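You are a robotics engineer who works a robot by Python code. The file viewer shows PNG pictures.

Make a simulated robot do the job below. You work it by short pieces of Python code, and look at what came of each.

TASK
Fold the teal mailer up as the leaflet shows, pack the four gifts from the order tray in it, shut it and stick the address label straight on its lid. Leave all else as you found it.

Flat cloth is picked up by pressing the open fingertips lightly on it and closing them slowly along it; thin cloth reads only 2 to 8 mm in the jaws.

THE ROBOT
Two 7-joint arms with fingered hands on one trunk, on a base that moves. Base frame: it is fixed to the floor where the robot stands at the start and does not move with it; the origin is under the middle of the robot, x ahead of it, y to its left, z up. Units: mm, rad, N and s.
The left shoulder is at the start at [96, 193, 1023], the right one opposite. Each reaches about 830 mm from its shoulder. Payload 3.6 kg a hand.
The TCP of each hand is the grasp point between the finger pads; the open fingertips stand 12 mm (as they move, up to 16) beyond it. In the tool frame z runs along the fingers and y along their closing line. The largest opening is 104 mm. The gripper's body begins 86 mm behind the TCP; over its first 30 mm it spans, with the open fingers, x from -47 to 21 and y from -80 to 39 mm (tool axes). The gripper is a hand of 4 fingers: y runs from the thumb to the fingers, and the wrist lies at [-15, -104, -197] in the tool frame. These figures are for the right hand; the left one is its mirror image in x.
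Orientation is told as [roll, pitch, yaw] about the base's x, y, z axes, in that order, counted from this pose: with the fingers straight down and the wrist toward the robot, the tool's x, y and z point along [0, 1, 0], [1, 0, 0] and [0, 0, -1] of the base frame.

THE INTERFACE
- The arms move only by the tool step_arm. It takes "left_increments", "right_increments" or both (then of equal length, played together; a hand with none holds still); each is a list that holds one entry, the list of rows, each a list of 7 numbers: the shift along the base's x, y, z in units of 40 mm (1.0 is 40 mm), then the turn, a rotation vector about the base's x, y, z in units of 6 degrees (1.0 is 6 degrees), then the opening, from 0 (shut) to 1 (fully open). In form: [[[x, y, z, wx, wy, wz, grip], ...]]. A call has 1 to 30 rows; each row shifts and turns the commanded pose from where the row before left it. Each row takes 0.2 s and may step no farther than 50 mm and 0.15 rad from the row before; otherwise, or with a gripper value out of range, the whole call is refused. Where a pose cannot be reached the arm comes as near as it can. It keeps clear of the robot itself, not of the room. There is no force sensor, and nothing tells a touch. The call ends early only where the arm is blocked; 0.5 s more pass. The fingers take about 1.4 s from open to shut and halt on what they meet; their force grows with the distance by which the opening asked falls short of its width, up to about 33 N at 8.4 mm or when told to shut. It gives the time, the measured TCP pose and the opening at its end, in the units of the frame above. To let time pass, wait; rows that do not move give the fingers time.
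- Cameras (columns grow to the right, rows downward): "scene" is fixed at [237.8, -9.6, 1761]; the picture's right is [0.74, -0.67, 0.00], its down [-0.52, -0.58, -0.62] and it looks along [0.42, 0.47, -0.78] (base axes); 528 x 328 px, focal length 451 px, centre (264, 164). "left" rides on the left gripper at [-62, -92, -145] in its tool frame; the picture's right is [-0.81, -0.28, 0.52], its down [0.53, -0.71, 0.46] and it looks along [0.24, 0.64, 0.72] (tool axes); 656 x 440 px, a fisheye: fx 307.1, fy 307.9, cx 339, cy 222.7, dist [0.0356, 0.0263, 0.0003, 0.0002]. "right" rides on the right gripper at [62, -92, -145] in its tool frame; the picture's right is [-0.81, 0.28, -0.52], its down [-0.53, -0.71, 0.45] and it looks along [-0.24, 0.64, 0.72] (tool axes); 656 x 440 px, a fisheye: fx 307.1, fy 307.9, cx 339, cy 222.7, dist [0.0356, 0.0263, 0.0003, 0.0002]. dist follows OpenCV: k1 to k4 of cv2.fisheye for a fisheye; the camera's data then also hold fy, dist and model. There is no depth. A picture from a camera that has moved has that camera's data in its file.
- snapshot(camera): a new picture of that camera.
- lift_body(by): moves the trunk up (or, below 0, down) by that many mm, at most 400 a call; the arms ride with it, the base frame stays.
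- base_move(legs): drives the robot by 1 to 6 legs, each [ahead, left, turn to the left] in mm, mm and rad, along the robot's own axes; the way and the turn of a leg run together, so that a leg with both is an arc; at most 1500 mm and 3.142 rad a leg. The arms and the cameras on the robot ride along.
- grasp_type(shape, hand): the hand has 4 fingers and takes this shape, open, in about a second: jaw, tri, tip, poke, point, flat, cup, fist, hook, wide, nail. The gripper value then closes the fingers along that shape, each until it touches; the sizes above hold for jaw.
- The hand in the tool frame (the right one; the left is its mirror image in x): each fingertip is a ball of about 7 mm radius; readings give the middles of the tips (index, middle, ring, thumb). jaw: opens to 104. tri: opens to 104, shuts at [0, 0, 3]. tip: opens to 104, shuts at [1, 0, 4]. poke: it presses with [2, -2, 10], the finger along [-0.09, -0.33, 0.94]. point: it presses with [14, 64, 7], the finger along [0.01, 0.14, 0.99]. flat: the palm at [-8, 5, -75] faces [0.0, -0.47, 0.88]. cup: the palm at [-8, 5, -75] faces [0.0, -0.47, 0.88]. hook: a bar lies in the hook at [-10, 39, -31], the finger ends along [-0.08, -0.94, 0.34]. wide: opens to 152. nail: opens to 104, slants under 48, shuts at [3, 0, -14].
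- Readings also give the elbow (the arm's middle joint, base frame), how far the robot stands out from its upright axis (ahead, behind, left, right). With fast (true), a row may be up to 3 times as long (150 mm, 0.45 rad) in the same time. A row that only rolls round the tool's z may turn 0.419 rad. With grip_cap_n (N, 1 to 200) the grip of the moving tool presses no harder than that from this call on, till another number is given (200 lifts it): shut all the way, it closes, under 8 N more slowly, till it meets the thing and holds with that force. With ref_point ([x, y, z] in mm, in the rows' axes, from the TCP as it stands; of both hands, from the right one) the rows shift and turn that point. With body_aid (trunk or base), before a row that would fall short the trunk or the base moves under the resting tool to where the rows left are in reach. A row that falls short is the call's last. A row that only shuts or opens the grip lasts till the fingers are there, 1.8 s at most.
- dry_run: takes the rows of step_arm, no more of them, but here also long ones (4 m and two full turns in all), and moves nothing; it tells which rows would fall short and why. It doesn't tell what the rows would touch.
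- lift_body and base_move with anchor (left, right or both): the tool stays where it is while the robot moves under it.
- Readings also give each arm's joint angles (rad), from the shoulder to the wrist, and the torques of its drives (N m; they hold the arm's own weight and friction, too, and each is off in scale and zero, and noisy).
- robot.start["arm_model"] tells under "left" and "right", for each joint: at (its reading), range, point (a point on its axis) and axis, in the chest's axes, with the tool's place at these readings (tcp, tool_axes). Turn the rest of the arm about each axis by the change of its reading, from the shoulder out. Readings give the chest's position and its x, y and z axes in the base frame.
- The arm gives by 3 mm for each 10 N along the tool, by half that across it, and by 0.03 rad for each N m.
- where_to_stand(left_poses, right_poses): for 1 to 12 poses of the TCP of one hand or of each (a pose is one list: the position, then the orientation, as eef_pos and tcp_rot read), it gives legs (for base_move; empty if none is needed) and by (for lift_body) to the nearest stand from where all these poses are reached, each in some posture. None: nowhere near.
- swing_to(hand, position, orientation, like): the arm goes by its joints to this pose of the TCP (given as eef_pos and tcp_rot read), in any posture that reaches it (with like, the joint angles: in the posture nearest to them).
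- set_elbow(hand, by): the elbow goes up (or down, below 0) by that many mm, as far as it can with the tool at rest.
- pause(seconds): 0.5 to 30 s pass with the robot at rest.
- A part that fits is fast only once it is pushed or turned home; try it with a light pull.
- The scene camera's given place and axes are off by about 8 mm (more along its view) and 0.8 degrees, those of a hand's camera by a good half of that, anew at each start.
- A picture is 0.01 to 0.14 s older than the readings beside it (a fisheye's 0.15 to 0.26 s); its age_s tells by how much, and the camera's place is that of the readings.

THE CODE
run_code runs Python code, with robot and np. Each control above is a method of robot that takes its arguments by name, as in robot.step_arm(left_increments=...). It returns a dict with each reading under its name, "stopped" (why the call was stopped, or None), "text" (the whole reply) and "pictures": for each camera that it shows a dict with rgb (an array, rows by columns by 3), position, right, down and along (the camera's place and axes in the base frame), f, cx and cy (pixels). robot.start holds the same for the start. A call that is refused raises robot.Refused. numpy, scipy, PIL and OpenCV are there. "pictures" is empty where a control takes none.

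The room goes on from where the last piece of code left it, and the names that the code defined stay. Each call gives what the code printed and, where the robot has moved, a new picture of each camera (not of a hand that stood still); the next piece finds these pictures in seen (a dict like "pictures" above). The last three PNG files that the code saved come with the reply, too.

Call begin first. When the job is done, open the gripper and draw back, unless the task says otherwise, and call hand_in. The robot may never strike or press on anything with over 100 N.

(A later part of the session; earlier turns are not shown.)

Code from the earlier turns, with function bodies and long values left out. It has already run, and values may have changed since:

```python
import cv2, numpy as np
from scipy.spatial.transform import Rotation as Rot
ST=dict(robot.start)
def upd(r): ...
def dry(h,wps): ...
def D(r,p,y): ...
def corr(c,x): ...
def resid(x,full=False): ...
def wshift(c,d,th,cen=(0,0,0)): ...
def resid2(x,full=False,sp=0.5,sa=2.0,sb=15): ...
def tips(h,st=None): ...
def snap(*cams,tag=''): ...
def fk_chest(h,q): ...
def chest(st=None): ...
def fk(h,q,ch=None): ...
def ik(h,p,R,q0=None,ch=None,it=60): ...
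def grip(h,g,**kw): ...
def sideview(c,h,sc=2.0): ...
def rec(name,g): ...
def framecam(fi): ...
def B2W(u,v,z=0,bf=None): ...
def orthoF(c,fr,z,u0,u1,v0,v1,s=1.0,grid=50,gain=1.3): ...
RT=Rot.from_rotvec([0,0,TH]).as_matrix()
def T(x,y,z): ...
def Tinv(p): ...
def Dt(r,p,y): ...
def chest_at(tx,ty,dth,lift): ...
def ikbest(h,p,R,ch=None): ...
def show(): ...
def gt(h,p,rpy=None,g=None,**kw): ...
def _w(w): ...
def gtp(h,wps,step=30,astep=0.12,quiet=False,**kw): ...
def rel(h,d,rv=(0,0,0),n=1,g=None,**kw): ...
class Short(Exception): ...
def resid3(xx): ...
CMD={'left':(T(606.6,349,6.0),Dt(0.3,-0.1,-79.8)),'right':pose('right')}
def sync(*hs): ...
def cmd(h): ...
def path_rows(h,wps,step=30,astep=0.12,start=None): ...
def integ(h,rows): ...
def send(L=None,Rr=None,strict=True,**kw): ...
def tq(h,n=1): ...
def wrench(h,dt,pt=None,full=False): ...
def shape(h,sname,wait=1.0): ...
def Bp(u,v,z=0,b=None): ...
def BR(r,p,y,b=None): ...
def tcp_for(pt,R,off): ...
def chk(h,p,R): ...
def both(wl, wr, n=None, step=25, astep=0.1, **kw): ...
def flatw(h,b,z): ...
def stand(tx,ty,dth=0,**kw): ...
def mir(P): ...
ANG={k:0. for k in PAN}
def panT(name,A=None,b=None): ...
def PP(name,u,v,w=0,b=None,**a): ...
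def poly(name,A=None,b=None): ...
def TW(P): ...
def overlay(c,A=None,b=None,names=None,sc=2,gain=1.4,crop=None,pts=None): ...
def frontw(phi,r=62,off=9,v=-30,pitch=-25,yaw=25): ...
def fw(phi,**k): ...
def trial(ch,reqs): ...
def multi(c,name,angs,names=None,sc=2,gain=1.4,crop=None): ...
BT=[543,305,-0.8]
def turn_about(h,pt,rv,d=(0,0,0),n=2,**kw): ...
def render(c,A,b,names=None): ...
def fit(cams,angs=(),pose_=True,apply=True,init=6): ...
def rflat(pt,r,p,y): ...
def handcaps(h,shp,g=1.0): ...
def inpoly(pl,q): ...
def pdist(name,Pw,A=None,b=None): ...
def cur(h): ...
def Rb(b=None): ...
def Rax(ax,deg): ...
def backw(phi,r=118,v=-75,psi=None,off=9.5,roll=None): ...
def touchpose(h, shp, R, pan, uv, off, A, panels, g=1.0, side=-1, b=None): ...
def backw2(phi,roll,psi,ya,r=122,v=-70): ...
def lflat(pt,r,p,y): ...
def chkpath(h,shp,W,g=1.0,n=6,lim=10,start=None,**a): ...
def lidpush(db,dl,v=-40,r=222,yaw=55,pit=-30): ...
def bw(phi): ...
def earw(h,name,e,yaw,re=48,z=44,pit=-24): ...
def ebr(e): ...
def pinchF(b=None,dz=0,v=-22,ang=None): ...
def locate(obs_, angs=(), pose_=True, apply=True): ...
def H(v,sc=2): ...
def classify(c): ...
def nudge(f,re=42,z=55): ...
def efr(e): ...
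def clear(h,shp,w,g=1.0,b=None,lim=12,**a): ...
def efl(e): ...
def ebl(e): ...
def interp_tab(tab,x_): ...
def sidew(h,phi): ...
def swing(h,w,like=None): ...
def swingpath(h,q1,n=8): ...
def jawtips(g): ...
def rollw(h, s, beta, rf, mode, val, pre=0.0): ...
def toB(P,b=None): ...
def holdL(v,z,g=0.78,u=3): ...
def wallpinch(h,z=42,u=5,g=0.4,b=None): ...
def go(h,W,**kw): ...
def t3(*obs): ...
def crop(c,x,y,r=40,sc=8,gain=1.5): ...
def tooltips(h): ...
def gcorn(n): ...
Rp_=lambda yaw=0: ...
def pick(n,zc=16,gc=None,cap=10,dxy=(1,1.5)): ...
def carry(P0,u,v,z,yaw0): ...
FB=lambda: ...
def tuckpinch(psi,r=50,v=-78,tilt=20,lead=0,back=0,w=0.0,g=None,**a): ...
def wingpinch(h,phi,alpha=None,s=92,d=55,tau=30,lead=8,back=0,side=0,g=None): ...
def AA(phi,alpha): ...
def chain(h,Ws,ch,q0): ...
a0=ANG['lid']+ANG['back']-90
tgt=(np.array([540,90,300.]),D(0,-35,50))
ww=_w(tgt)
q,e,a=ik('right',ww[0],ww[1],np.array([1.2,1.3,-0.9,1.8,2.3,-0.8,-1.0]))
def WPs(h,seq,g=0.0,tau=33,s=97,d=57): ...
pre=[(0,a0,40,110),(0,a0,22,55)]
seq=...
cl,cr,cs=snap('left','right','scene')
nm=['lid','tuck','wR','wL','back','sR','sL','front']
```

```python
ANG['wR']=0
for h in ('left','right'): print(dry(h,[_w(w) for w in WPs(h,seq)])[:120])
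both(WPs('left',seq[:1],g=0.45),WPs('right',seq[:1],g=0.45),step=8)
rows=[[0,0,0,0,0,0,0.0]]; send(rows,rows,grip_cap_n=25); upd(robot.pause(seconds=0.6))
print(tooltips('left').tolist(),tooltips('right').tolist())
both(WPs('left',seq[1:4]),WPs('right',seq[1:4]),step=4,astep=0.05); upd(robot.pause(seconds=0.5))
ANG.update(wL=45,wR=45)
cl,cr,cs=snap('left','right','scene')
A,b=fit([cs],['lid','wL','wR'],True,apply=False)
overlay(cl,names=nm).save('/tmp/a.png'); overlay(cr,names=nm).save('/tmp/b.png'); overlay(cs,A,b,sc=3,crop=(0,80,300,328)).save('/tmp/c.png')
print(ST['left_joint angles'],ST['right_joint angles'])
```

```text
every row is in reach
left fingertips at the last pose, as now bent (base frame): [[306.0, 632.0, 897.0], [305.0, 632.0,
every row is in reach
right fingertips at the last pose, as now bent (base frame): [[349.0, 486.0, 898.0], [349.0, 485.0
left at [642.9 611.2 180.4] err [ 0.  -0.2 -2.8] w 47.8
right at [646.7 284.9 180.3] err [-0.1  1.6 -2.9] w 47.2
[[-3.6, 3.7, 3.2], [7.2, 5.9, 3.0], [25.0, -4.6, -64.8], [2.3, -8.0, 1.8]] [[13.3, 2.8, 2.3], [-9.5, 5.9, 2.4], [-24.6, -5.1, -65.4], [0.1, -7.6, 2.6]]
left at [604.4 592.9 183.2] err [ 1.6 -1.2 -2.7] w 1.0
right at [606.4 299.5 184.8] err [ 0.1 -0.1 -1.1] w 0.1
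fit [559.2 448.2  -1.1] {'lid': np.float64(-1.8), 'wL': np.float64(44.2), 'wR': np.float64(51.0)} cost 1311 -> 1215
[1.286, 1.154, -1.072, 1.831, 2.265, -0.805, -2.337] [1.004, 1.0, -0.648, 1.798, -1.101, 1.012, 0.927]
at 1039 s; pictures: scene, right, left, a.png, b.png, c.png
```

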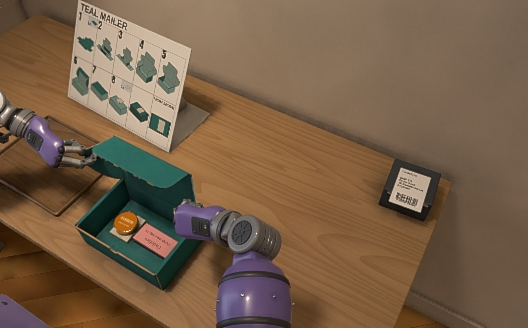

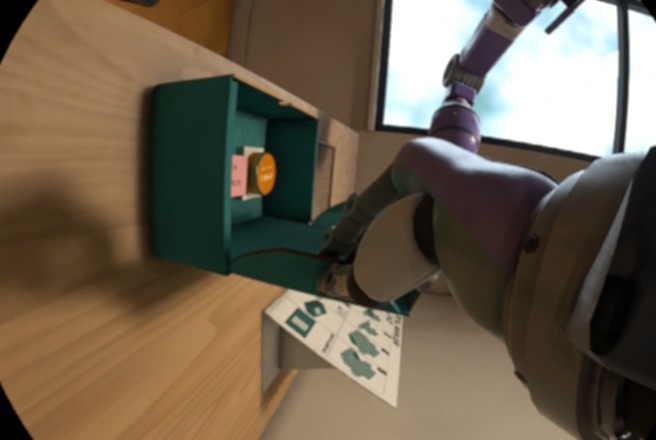

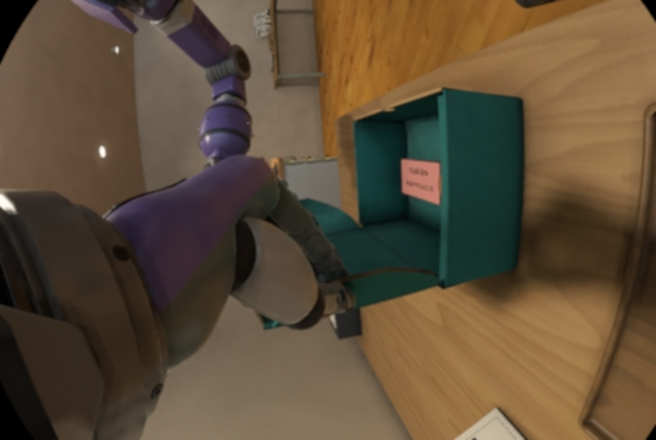

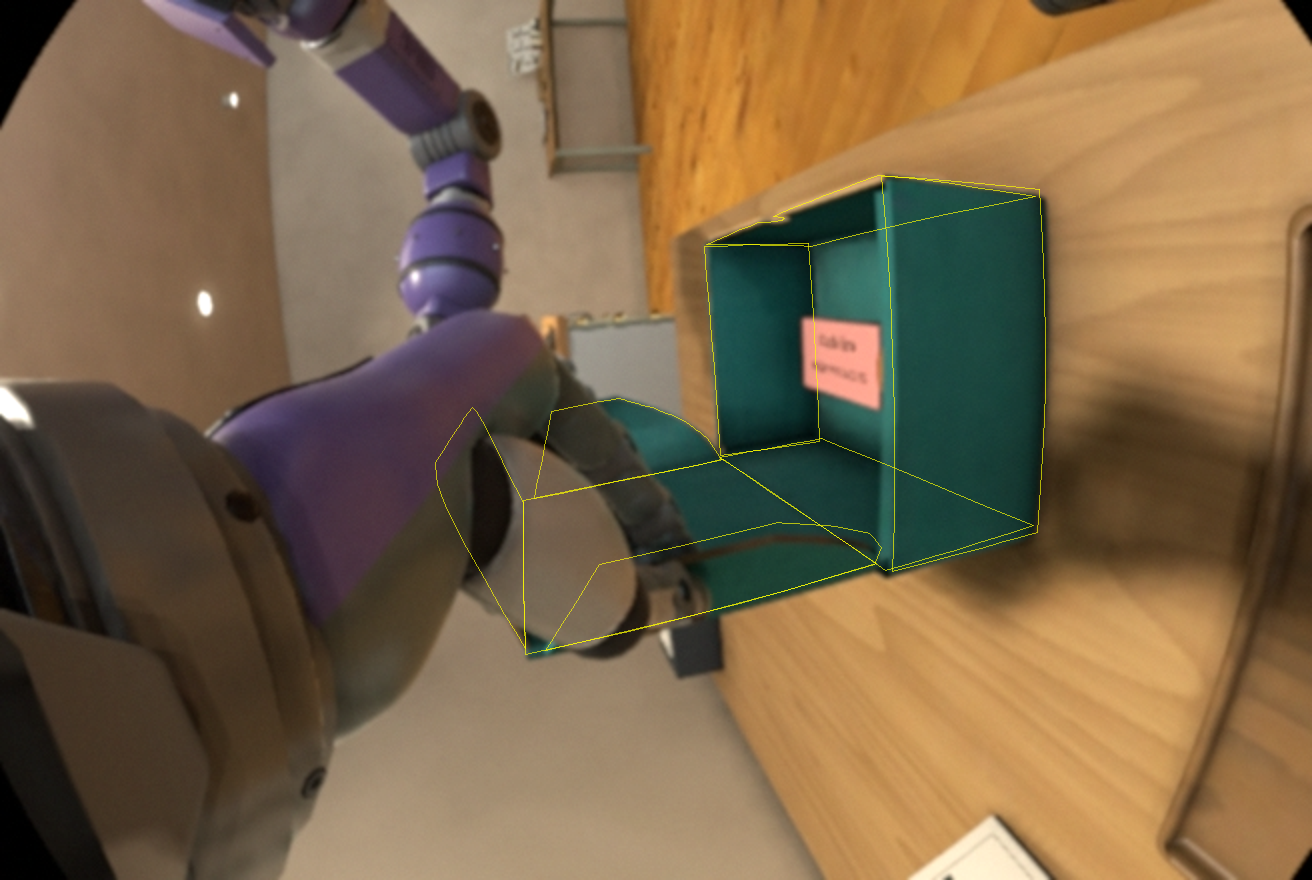

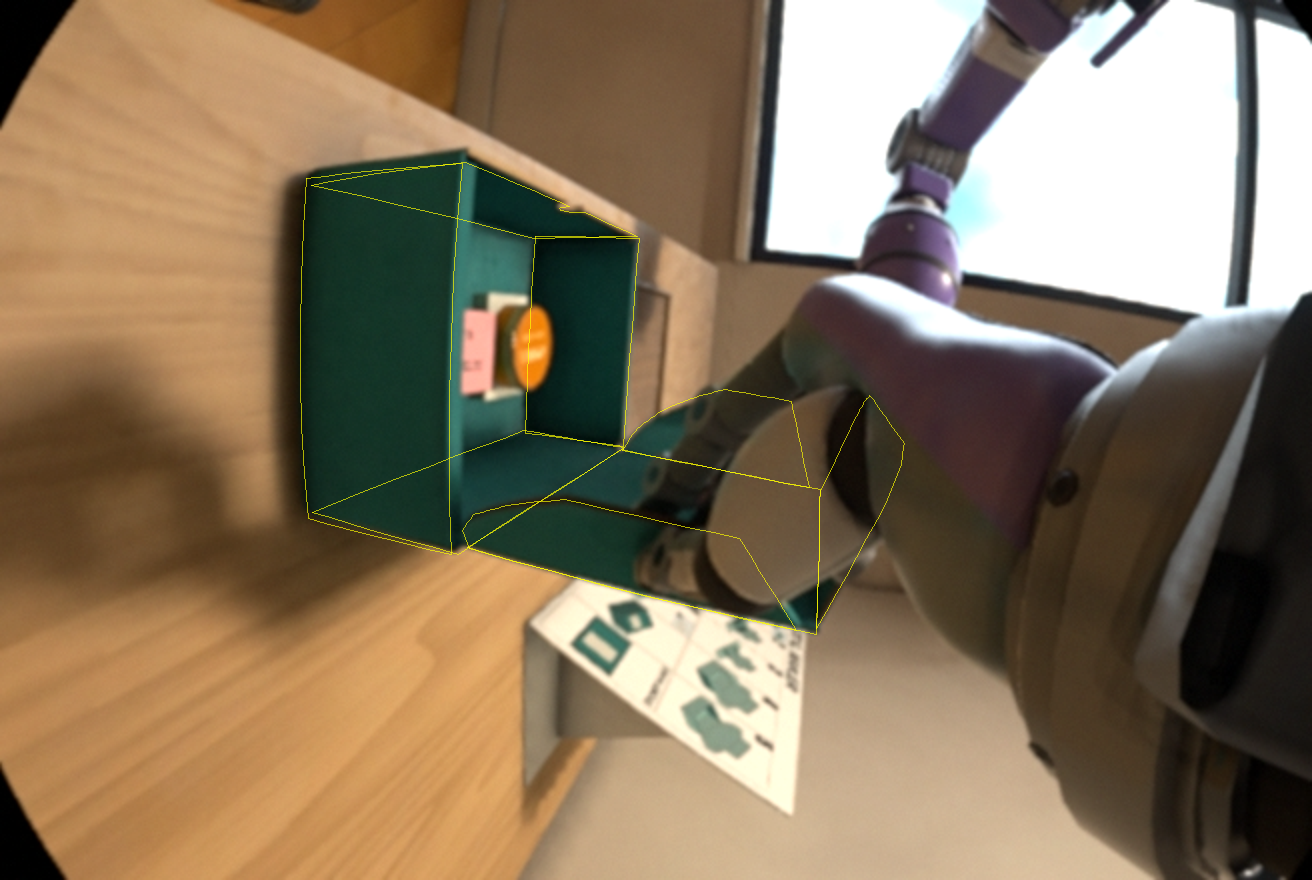

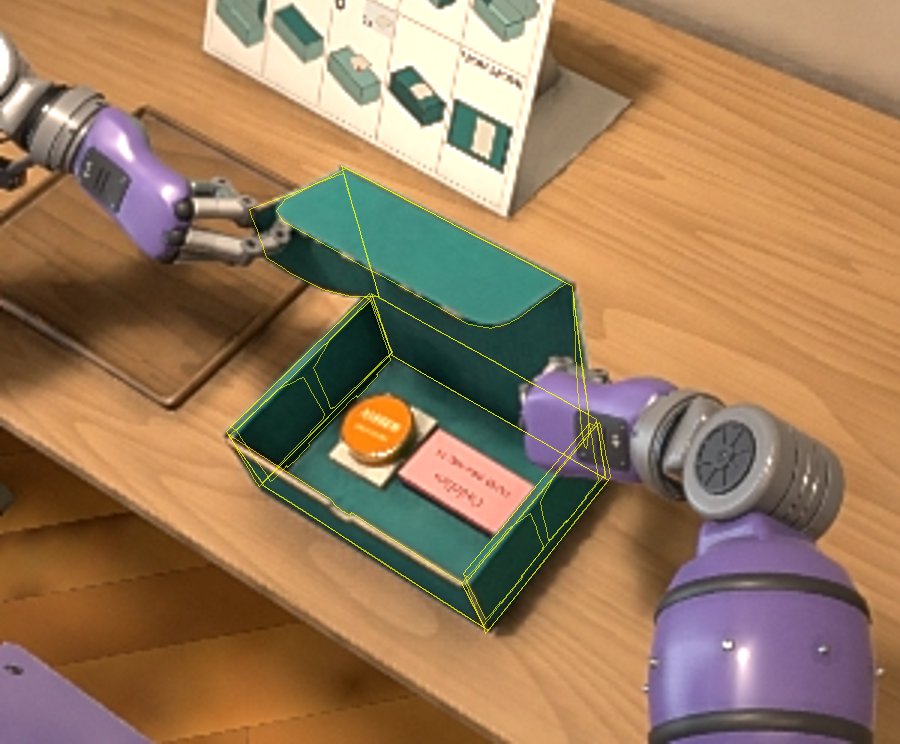

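```python
s2=[(70,a0,6,0),(94,a0,3,0)]
both(WPs('left',s2),WPs('right',s2),step=4,astep=0.05); upd(robot.pause(seconds=0.6))
ANG.update(wL=94,wR=94)
cl,cr,cs=snap('left','right','scene')
A,b=fit([cs],['lid','wL','wR'],True,apply=False)
overlay(cl,A,b,names=nm).save('/tmp/a.png'); overlay(cr,A,b,names=nm).save('/tmp/b.png'); overlay(cs,A,b,sc=3,crop=(0,80,300,328)).save('/tmp/c.png')
print(ST['left_joint angles'],ST['right_joint angles'])
print(toB(Tinv(tips('left')),b),toB(Tinv(tips('right')),b))
```

```text
left at [588.1 548.8 185.6] err [ 1.2 -0.9 -1.4] w 1.6
right at [588.7 345.  184.6] err [-0.6  1.3 -2.4] w 0.1
fit [557.4 453.1  -1.1] {'lid': np.float64(-2.5), 'wL': np.float64(110.5), 'wR': np.float64(94.0)} cost 1555 -> 1221
[1.166, 1.035, -1.093, 2.368, 0.384, -0.829, -0.3] [0.805, 0.855, -0.66, 2.356, -2.611, 0.922, 2.466]
[[ 29.2  93.5 182.2]
 [ 36.   92.5 191. ]
 [ -9.3  93.9 245.2]
 [ 27.9 104.3 183.2]] [[  30.9 -103.4  175.5]
 [  41.9 -103.4  190.1]
 [  -4.7 -109.   243.4]
 [  35.5 -115.4  182.7]]
at 1043 s; pictures: scene, right, left, a.png, b.png, c.png
```

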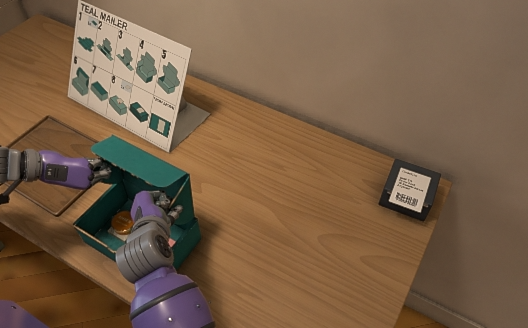

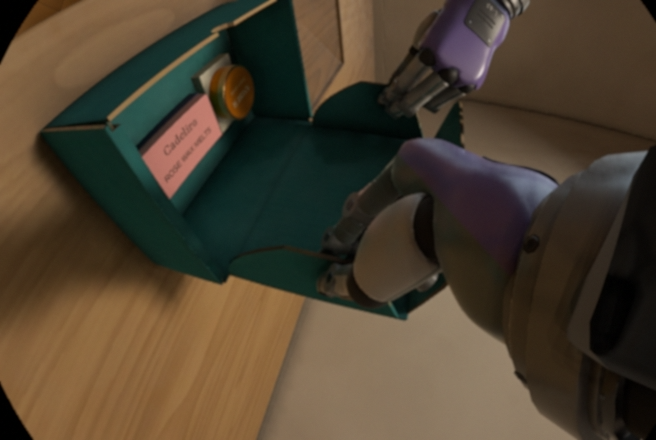

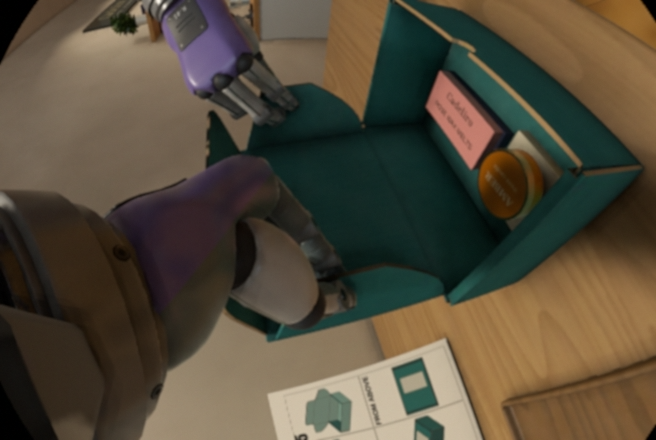

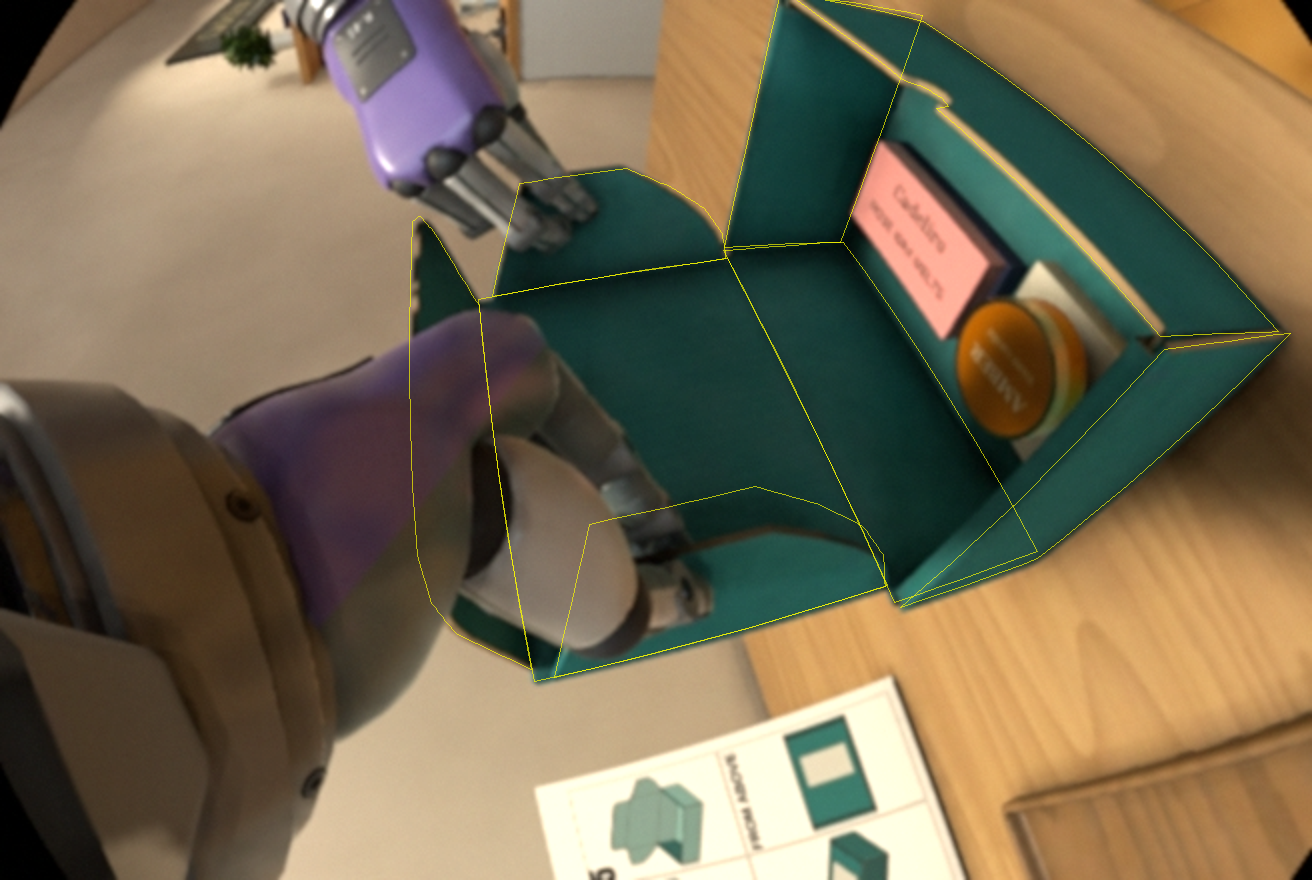

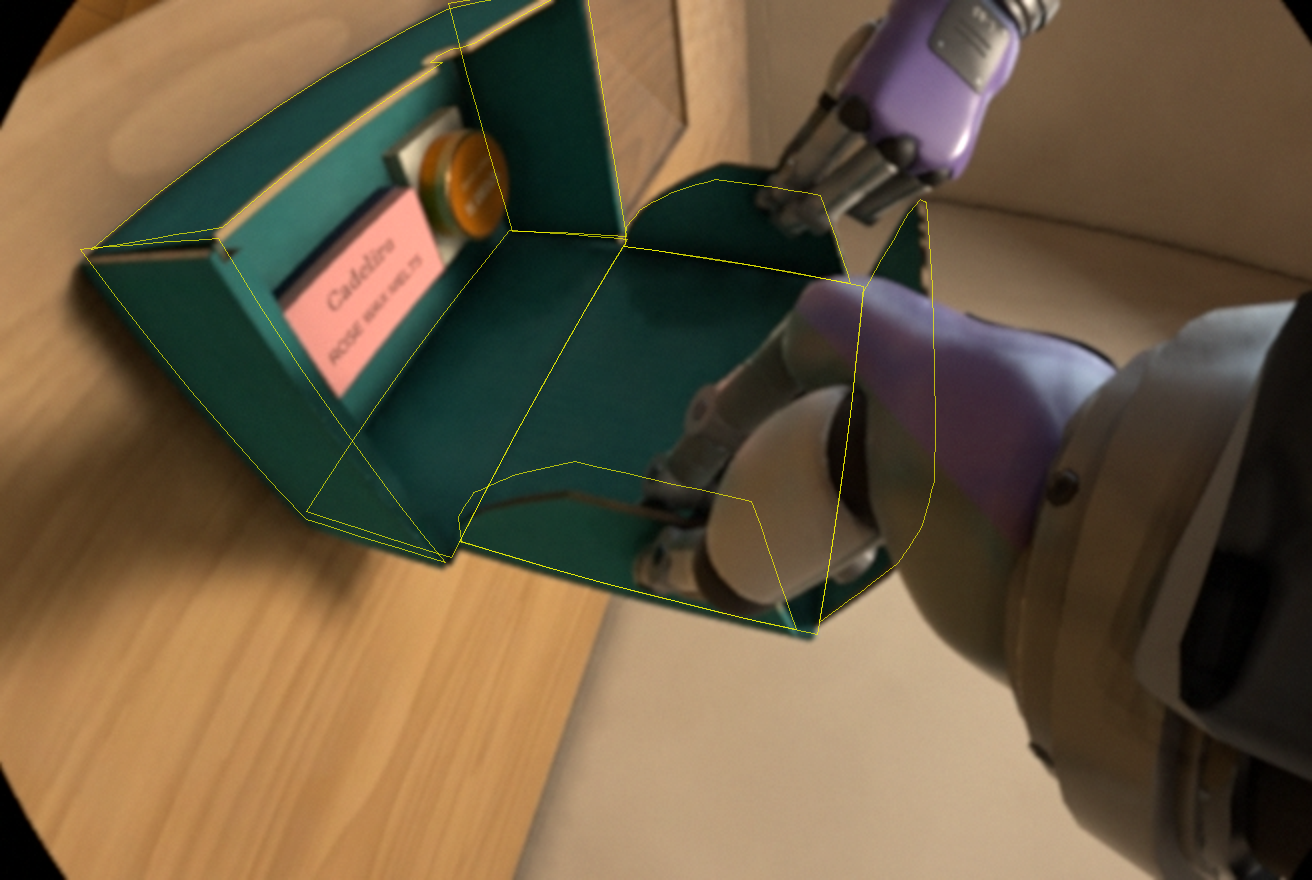

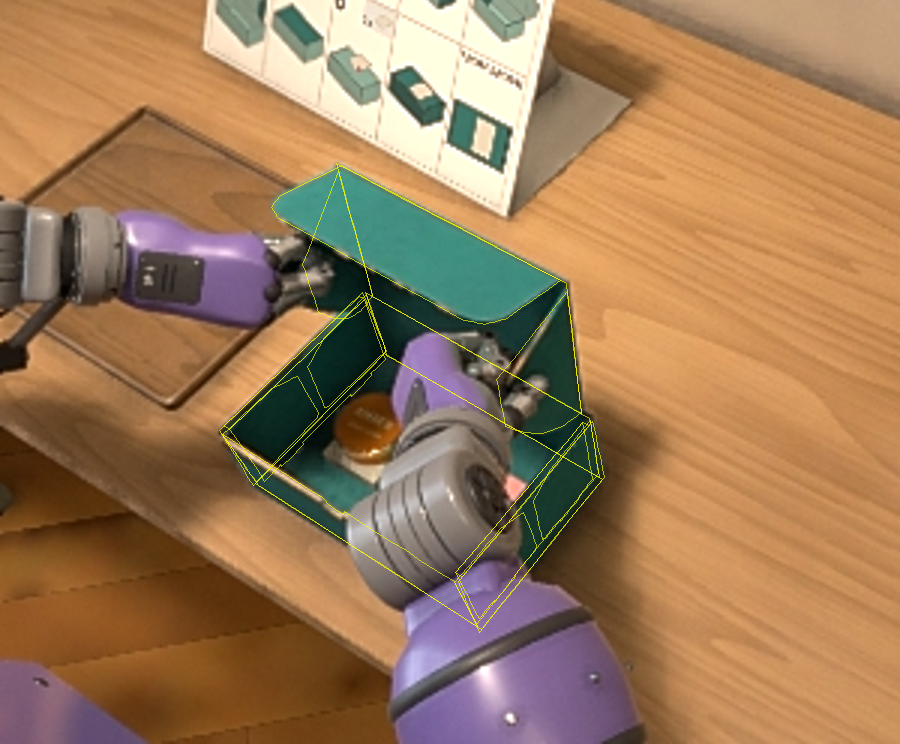

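```python
BT_old=list(BT); BT[:]=b; ANG.update(lid=A['lid'])
hh=lambda x,y:((x+0.5)/2-0.5,(y+0.5)/2-0.5)
locate([(cl,*hh(768,528),'wL',224,180,0),(cr,*hh(722,163),'wL',224,180,0),(cr,*hh(570,495),'wR',224,-180,0),(cl,*hh(626,167),'wR',224,-180,0)],['wL','wR'],False,True)
bq=list(BT)
def wp2(h,phi,al,lead,g=0.0,back=0): return wingpinch(h,phi,al,tau=33,s=97,d=57,lead=lead,g=g,back=back)
a0=ANG['lid']+ANG['back']-90
for h in('left','right'): print(h,toB(cur(h)[0]),toB(wp2(h,94,a0,3)[0]))
```

```text
loc [557.4 453.1  -1.1] {'wL': 97.8, 'wR': 86.0} res [ 3.3 -2.4  0.  -2.2 -3.8 -3.1 -2.2 -4.3]
left [ 28.8  96.2 185.5] [ 29.4 103.  187.6]
right [  33.5 -107.3  184.6] [  29.4 -103.   187.6]
at 1043 s; pictures: none, as the robot has not moved
```

```python
both([wp2('left',95,a0,1)],[wp2('right',97,a0,10)],step=2,astep=0.03); upd(robot.pause(seconds=1.0))
ANG.update(wL=95,wR=95)
cl,cr,cs=snap('left','right','scene')
A,b=fit([cs],['lid'],True,apply=False)
overlay(cl,A,b,names=nm).save('/tmp/a.png'); overlay(cr,A,b,names=nm).save('/tmp/b.png')
for h in('left','right'): print(h,toB(cur(h)[0],b))
```

```text
left at [592.3 553.3 186.6] err [ 3.4 -1.3 -1. ] w 0.7
right at [586.9 351.8 185.6] err [ 1.8 -0.7 -2. ] w 0.1
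fit [556.6 456.1  -2.8] {'lid': np.float64(-2.9)} cost 1175 -> 1055
left [ 30.4  98.8 186.4]
right [  34.1 -101.5  185.9]
at 1046 s; pictures: scene, right, left, a.png, b.png
```

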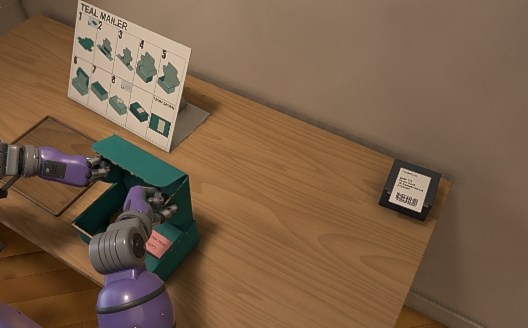

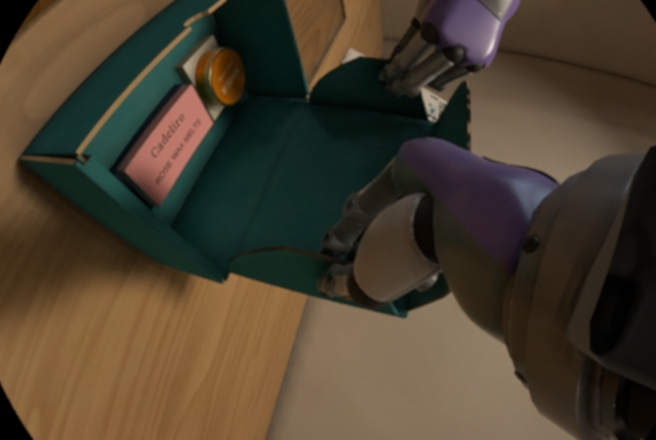

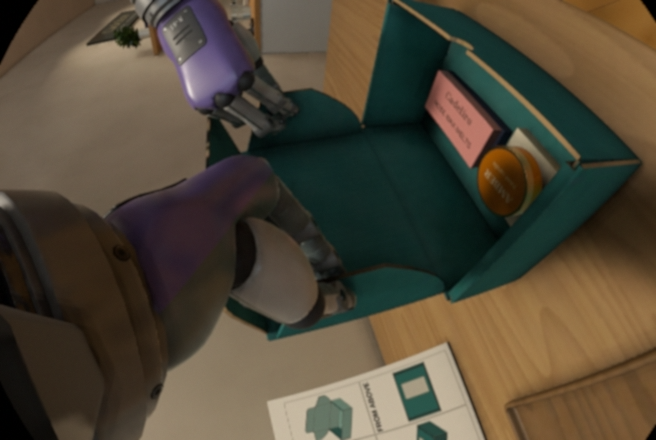

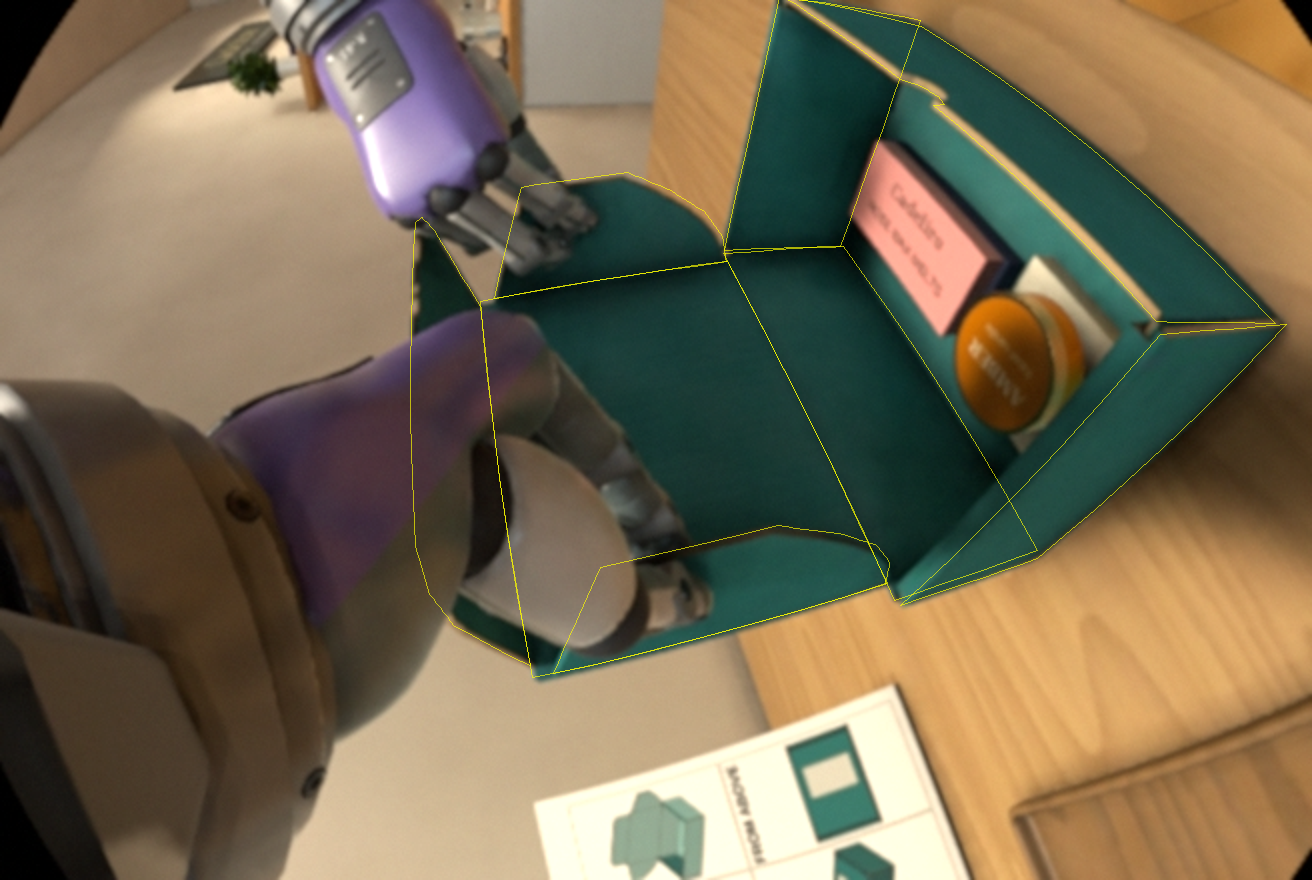

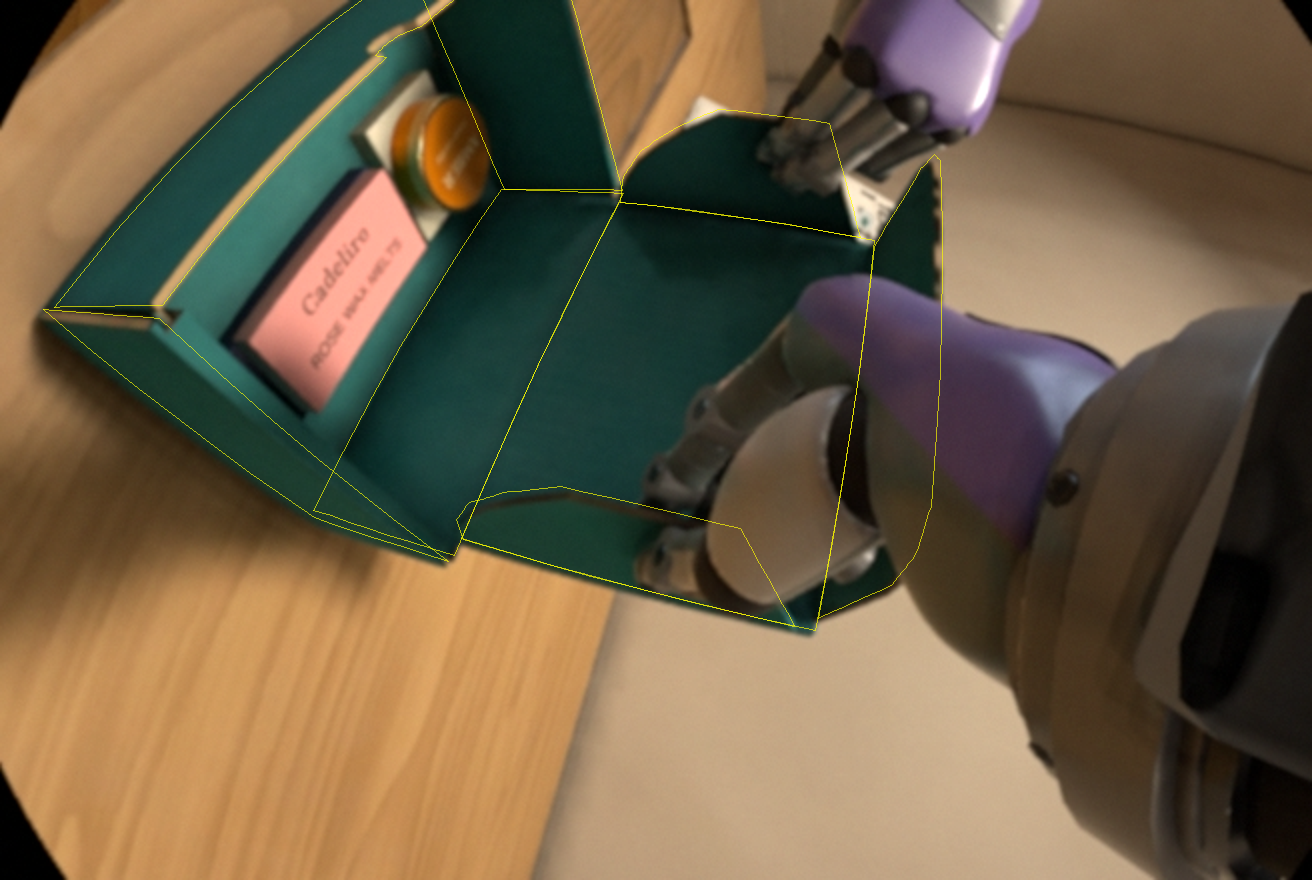

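```python
BT[:]=b; ANG.update(lid=A['lid']); a0=ANG['lid']+ANG['back']-90
C0={h:cmd(h)[:2] for h in('left','right')}
Hn=PP('lid',161,0,0); axn=Rb()@np.array([0,-1.,0])
def tipw(h,da,g=0.0,rot=1.0,back=0):
    p,R=C0[h]; Q=Rot.from_rotvec(axn*np.radians(da)).as_matrix(); Q2=Rot.from_rotvec(axn*np.radians(da*rot)).as_matrix()
    R2=Q2@R
    return (Hn+Q@(p-Hn)-R2[:,2]*back,R2,g)
das=[6,12,18,24,30,36,42]
for h in('left','right'):
    print(dry(h,[_w(tipw(h,d_)) for d_ in das]+[_w(tipw(h,40,back=70))])[:260])
    print(clear(h,'tri',tipw(h,42),0.05,lim=14,**AA(95,a0+42)))
both([tipw('left',d_) for d_ in das[:3]],[tipw('right',d_) for d_ in das[:3]],step=3,astep=0.03); upd(robot.pause(seconds=0.6))
ANG['lid']+=18
cl,cr,cs=snap('left','right','scene')
A,b=fit([cs],['lid'],True,apply=False)
overlay(cl,A,b,names=nm).save('/tmp/a.png'); overlay(cr,A,b,names=nm).save('/tmp/b.png')
```

```text
Traceback (most recent call last):
  File "code179", line 10, in <module>
    print(dry(h,[_w(tipw(h,d_)) for d_ in das]+[_w(tipw(h,40,back=70))])[:260])
                    ~~~~^^^^^^
  File "code179", line 7, in tipw
    return (Hn+Q@(p-Hn)-R2[:,2]*back,R2,g)
                        ~~^^^^^
IndexError: too many indices for array: array is 1-dimensional, but 2 were indexed
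at 1046 s; pictures: none, as the robot has not moved
```

```python
def cmdR(h): return Tinv(CMD[h][0]),RT.T@CMD[h][1]
C0={h:cmdR(h) for h in('left','right')}
ok=True
for h in('left','right'):
    t=dry(h,[_w(tipw(h,d_)) for d_ in das]+[_w(tipw(h,40,back=70))]); print(t[:260]); ok&='every row' in t
    print(clear(h,'tri',tipw(h,42),0.05,lim=14,**AA(95,a0+42)))
if ok:
    both([tipw('left',d_) for d_ in das[:3]],[tipw('right',d_) for d_ in das[:3]],step=3,astep=0.03); upd(robot.pause(seconds=0.6))
    ANG['lid']+=18
    cl,cr,cs=snap('left','right','scene')
    A,b=fit([cs],['lid'],True,apply=False)
    overlay(cl,A,b,names=nm).save('/tmp/a.png'); overlay(cr,A,b,names=nm).save('/tmp/b.png')
```

```text
every row is in reach
left fingertips at the last pose, as now bent (base frame): [[299.0, 657.0, 904.0], [299.0, 657.0, 915.0], [231.0, 643.0, 928.0], [296.0, 668.0, 906.0]]
{'wL': '-2 thumb', 'tuck': '12 ring', 'sL': '14 thumb'}
right hand would fall short: row 1, 2, 3, 4, 5, 6, 7, 8 (row 1: joint 5 at its end (1 is at the shoulder); short by 11.0 mm and 0.105 rad; another posture of the arm reaches the last pose; with body_aid the robot looks for a place from which the rows are in re
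{'wR': '-3 middle', 'tuck': '6 ring'}
at 1046 s; pictures: scene
```

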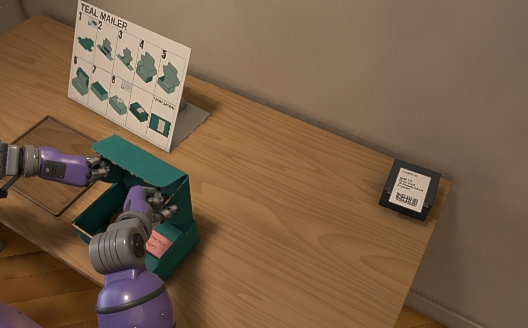

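```python
print(ST['right_joint angles'],Tinv(np.array(ST['right_elbow'])),ST['left_joint angles'],Tinv(np.array(ST['left_elbow'])))
# null-space sweep
q=np.array(ST['right_joint angles']); pb,Rbb=CMD['right']
for sg in (1,-1):
    qq=q.copy()
    for k in range(6):
        pp,RR,pts,axs=fk('right',qq); J=np.vstack([np.cross(axs,pp-pts).T/200,axs.T]); n=np.linalg.svd(J)[2][-1]
        if k==0: n0=n*np.sign(n[4])*sg
        n=n*np.sign(n@n0); n0=n; qq,e,a=ik('right',pb,Rbb,qq+0.35*n)
        print(sg,qq.round(2).tolist(),Tinv(fk('right',qq)[2][3]).round(),round(e))
for rot in (0.0,0.5):
    print(rot,dry('right',[_w(tipw('right',d_,rot=rot)) for d_ in das])[:200])
```

```text
[0.628, 0.456, -0.464, 2.398, -2.862, 1.274, 2.318] [249.8 129.1 152.1] [1.196, 1.073, -1.107, 2.344, 0.471, -0.745, -0.363] [300.5 900.9 312.9]
1 [0.69, 0.53, -0.52, 2.4, -2.84, 1.27, 2.42] [263. 107. 169.] 2
1 [0.69, 0.53, -0.52, 2.4, -2.84, 1.27, 2.42] [263. 107. 169.] 2
1 [0.69, 0.53, -0.52, 2.4, -2.84, 1.27, 2.42] [263. 107. 169.] 2
1 [0.69, 0.53, -0.52, 2.4, -2.84, 1.27, 2.42] [263. 107. 169.] 2
1 [0.69, 0.53, -0.52, 2.4, -2.84, 1.27, 2.42] [263. 107. 169.] 2
1 [0.69, 0.53, -0.52, 2.4, -2.84, 1.27, 2.42] [263. 107. 169.] 2
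-1 [0.69, 0.53, -0.52, 2.4, -2.84, 1.27, 2.42] [263. 107. 169.] 2
-1 [0.69, 0.53, -0.52, 2.4, -2.84, 1.27, 2.42] [263. 107. 169.] 2
-1 [0.69, 0.53, -0.52, 2.4, -2.84, 1.27, 2.42] [263. 107. 169.] 2
-1 [0.69, 0.53, -0.52, 2.4, -2.84, 1.27, 2.42] [263. 107. 169.] 2
-1 [0.69, 0.53, -0.52, 2.4, -2.84, 1.27, 2.42] [263. 107. 169.] 2
-1 [0.69, 0.53, -0.52, 2.4, -2.84, 1.27, 2.42] [263. 107. 169.] 2
0.0 right hand would fall short: row 1, 2, 3, 4, 7 (row 1: joint 5 at its end (1 is at the shoulder); short by 7.0 mm and 0.0 rad; another posture of the arm reaches the last pose; with body_aid the robot
0.5 right hand would fall short: row 1, 2, 3, 4, 5, 6, 7 (row 1: joint 5 at its end (1 is at the shoulder); short by 10.0 mm and 0.052 rad; another posture of the arm reaches the last pose; with body_aid
at 1046 s; pictures: scene
```

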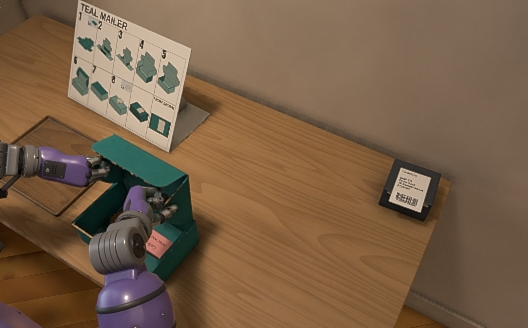

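```python
def nsweep(h,sg,n_=8,stp=0.25):
    qq=np.array(ST[h+'_joint angles']); pb,Rbb=CMD[h]
    for k in range(n_):
        for it in range(6):
            pp,RR,pts,axs=fk(h,qq); J=np.vstack([np.cross(axs,pp-pts).T/200,axs.T])
            if it==0:
                n=np.linalg.svd(J)[2][-1]
                if k==0: n0=n*sg*np.sign(fk(h,qq+0.05*n)[2][3][2]-pts[3][2])
                n=n*np.sign(n@n0); n0=n; qq=qq+stp*n
            else: qq=qq+np.linalg.pinv(J)@np.r_[(pb-pp)/200,Rot.from_matrix(Rbb@RR.T).as_rotvec()]
        print(sg,qq.round(2).tolist(),Tinv(fk(h,qq)[2][3]).round())
nsweep('right',1)
```

```text
1 [0.71, 0.56, -0.58, 2.4, -2.89, 1.26, 2.49] [268.  99. 175.]
1 [0.81, 0.67, -0.71, 2.4, -2.9, 1.22, 2.64] [284.  72. 201.]
1 [0.93, 0.76, -0.85, 2.4, -2.91, 1.19, 2.78] [300.  52. 228.]
1 [1.06, 0.83, -1.0, 2.4, -2.92, 1.16, 2.91] [315.  38. 255.]
1 [1.2, 0.88, -1.15, 2.4, -2.94, 1.14, 3.03] [329.  28. 281.]
1 [1.35, 0.91, -1.32, 2.4, -2.96, 1.12, 3.14] [341.  22. 307.]
1 [1.5, 0.93, -1.48, 2.4, -2.97, 1.1, 3.25] [353.  19. 332.]
1 [1.65, 0.93, -1.65, 2.4, -3.0, 1.09, 3.36] [364.  19. 356.]
at 1046 s; pictures: none, as the robot has not moved
```

```python
def ikfree(h,w,q0,ch):
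    qq=np.array(q0,float); pb,Rbb=_w(w)[:2]
    for it in range(25):
        pp,RR,pts,axs=fk(h,qq,ch); J=np.vstack([np.cross(axs,pp-pts).T/200,axs.T])
        dq=np.linalg.pinv(J)@np.r_[(pb-pp)/200,Rot.from_matrix(Rbb@RR.T).as_rotvec()]; qq=qq+dq*min(1,0.3/np.abs(dq).max())
    return qq
cp,cR=chest()
for dx,dy in ((0,0),(0,40),(-40,40),(-40,0),(-80,20),(-80,50)):
    ch=(cp+RT@np.array([dx,dy,0.]),cR); print(dx,dy)
    for h in('right','left'):
        qq=ST[h+'_joint angles']; o=[]
        for w in [tipw(h,d_) for d_ in (0,10,20,30,42)]+[tipw(h,40,back=70)]:
            qq=ikfree(h,w,qq,ch); o.append(qq[[3,4,5,6]].round(2).tolist())
        print('   ',h,o)
```

```text
0 0
    right [[2.4, -2.89, 1.3, 2.33], [2.44, -3.13, 1.03, 2.32], [2.41, -3.38, 0.71, 2.34], [2.31, -3.65, 0.34, 2.37], [2.11, -3.87, -0.19, 2.34], [2.22, -3.91, -0.27, 2.26]]
    left [[2.35, 0.47, -0.74, -0.36], [2.4, 0.03, -0.66, -0.22], [2.38, -0.45, -0.56, -0.06], [2.29, -1.0, -0.41, 0.16], [2.1, -1.99, -0.41, 0.88], [2.23, -2.0, -0.48, 0.78]]
0 40
    right [[2.42, -2.76, 1.22, 2.32], [2.46, -2.99, 0.95, 2.28], [2.43, -3.22, 0.63, 2.26], [2.33, -3.42, 0.27, 2.24], [2.13, -3.57, -0.19, 2.17], [2.24, -3.61, -0.25, 2.1]]
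    left [[2.34, 0.4, -0.88, -0.33], [2.4, 0.01, -0.8, -0.25], [2.38, -0.42, -0.68, -0.16], [2.28, -0.91, -0.53, 0.02], [2.09, -1.8, -0.41, 0.62], [2.23, -1.83, -0.48, 0.53]]
-40 40
    right [[2.28, -2.72, 1.19, 2.27], [2.34, -2.92, 0.94, 2.25], [2.32, -3.13, 0.64, 2.22], [2.24, -3.32, 0.31, 2.2], [2.05, -3.47, -0.13, 2.13], [2.19, -3.52, -0.15, 2.07]]
    left [[2.2, 0.5, -0.82, -0.41], [2.27, 0.12, -0.73, -0.32], [2.26, -0.29, -0.62, -0.23], [2.19, -0.75, -0.44, -0.09], [2.01, -1.36, 0.34, -0.09], [2.17, -1.35, 0.35, -0.17]]
-40 0
    right [[2.26, -2.84, 1.25, 2.3], [2.32, -3.05, 1.01, 2.29], [2.31, -3.28, 0.71, 2.29], [2.22, -3.52, 0.37, 2.31], [2.03, -3.74, -0.11, 2.28], [2.17, -3.79, -0.14, 2.21]]
    left [[2.21, 0.58, -0.7, -0.45], [2.27, 0.16, -0.61, -0.31], [2.27, -0.29, -0.5, -0.18], [2.19, -0.77, -0.31, -0.04], [2.01, -1.23, 0.39, -0.12], [2.18, -1.22, 0.4, -0.19]]
-80 20
    right [[2.12, -2.74, 1.18, 2.24], [2.2, -2.93, 0.95, 2.23], [2.2, -3.13, 0.67, 2.22], [2.13, -3.33, 0.35, 2.21], [1.95, -3.5, -0.08, 2.15], [2.12, -3.55, -0.07, 2.1]]
    left [[2.05, 0.64, -0.7, -0.52], [2.13, 0.25, -0.61, -0.4], [2.14, -0.15, -0.5, -0.3], [2.08, -0.57, -0.31, -0.22], [1.91, -1.02, 0.21, -0.25], [2.1, -1.05, 0.16, -0.28]]
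-80 50
    right [[2.13, -2.65, 1.14, 2.22], [2.2, -2.83, 0.91, 2.2], [2.21, -3.02, 0.63, 2.17], [2.13, -3.19, 0.31, 2.13], [1.96, -3.33, -0.1, 2.06], [2.13, -3.37, -0.09, 2.01]]
    left [[2.04, 0.57, -0.78, -0.48], [2.12, 0.21, -0.69, -0.39], [2.13, -0.18, -0.58, -0.31], [2.07, -0.6, -0.39, -0.22], [1.91, -1.18, 0.17, -0.17], [2.09, -1.22, 0.12, -0.17]]
at 1046 s; pictures: none, as the robot has not moved
```

```python
W1l=[wp2('left',84,a0,1),wp2('left',72,a0,1)]; W1r=[wp2('right',84,a0,5),wp2('right',72,a0,2)]
print(dry('right',[_w(w) for w in W1r+[wp2('right',70,a0,2,0.4,70),wp2('right',55,a0,0,0.4,130)]])[:200])
both(W1l,W1r,step=3,astep=0.04)
grip('right',0.4); upd(robot.pause(seconds=0.5))
go('right',[wp2('right',70,a0,2,0.4,70),wp2('right',55,a0,0,0.4,130)],step=12); upd(robot.pause(seconds=0.5))
ANG.update(wL=72,wR=70)
cl,cr,cs=snap('left','right','scene')
A,b=fit([cs],['lid','tuck'],True,apply=True)
overlay(cl,names=nm).save('/tmp/a.png'); overlay(cr,names=nm).save('/tmp/b.png')
print(ST['right_joint angles'],ST['left_joint angles'],cur('right')[0])
```

```text
every row is in reach
right fingertips at the last pose, as now bent (base frame): [[409.0, 386.0, 1036.0], [416.0, 394.0, 1049.0], [396.0, 351.0, 1103.0], [421.0, 383.0, 1042.0]]
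left at [597.7 578.3 186.3] err [ 2.3 -0.6 -1.4] w 0.7
right at [584.2 329.1 186.5] err [ 1.  -0.9 -1.2] w 0.1
right at [505.5 254.6 262.6] err [ 1.5 -1.6 -2.6] aerr 1.6 w 41.4
fit [555.1 460.6  -4.6] {'lid': np.float64(-3.6), 'tuck': np.float64(75.2)} cost 1453 -> 1220
[0.38, 1.126, 0.162, 2.19, -1.058, 1.147, 1.155] [1.48, 1.23, -1.363, 2.073, 1.888, -0.415, -1.806] [505.7 254.7 262.5]
at 1055 s; pictures: scene, right, left, a.png, b.png
```

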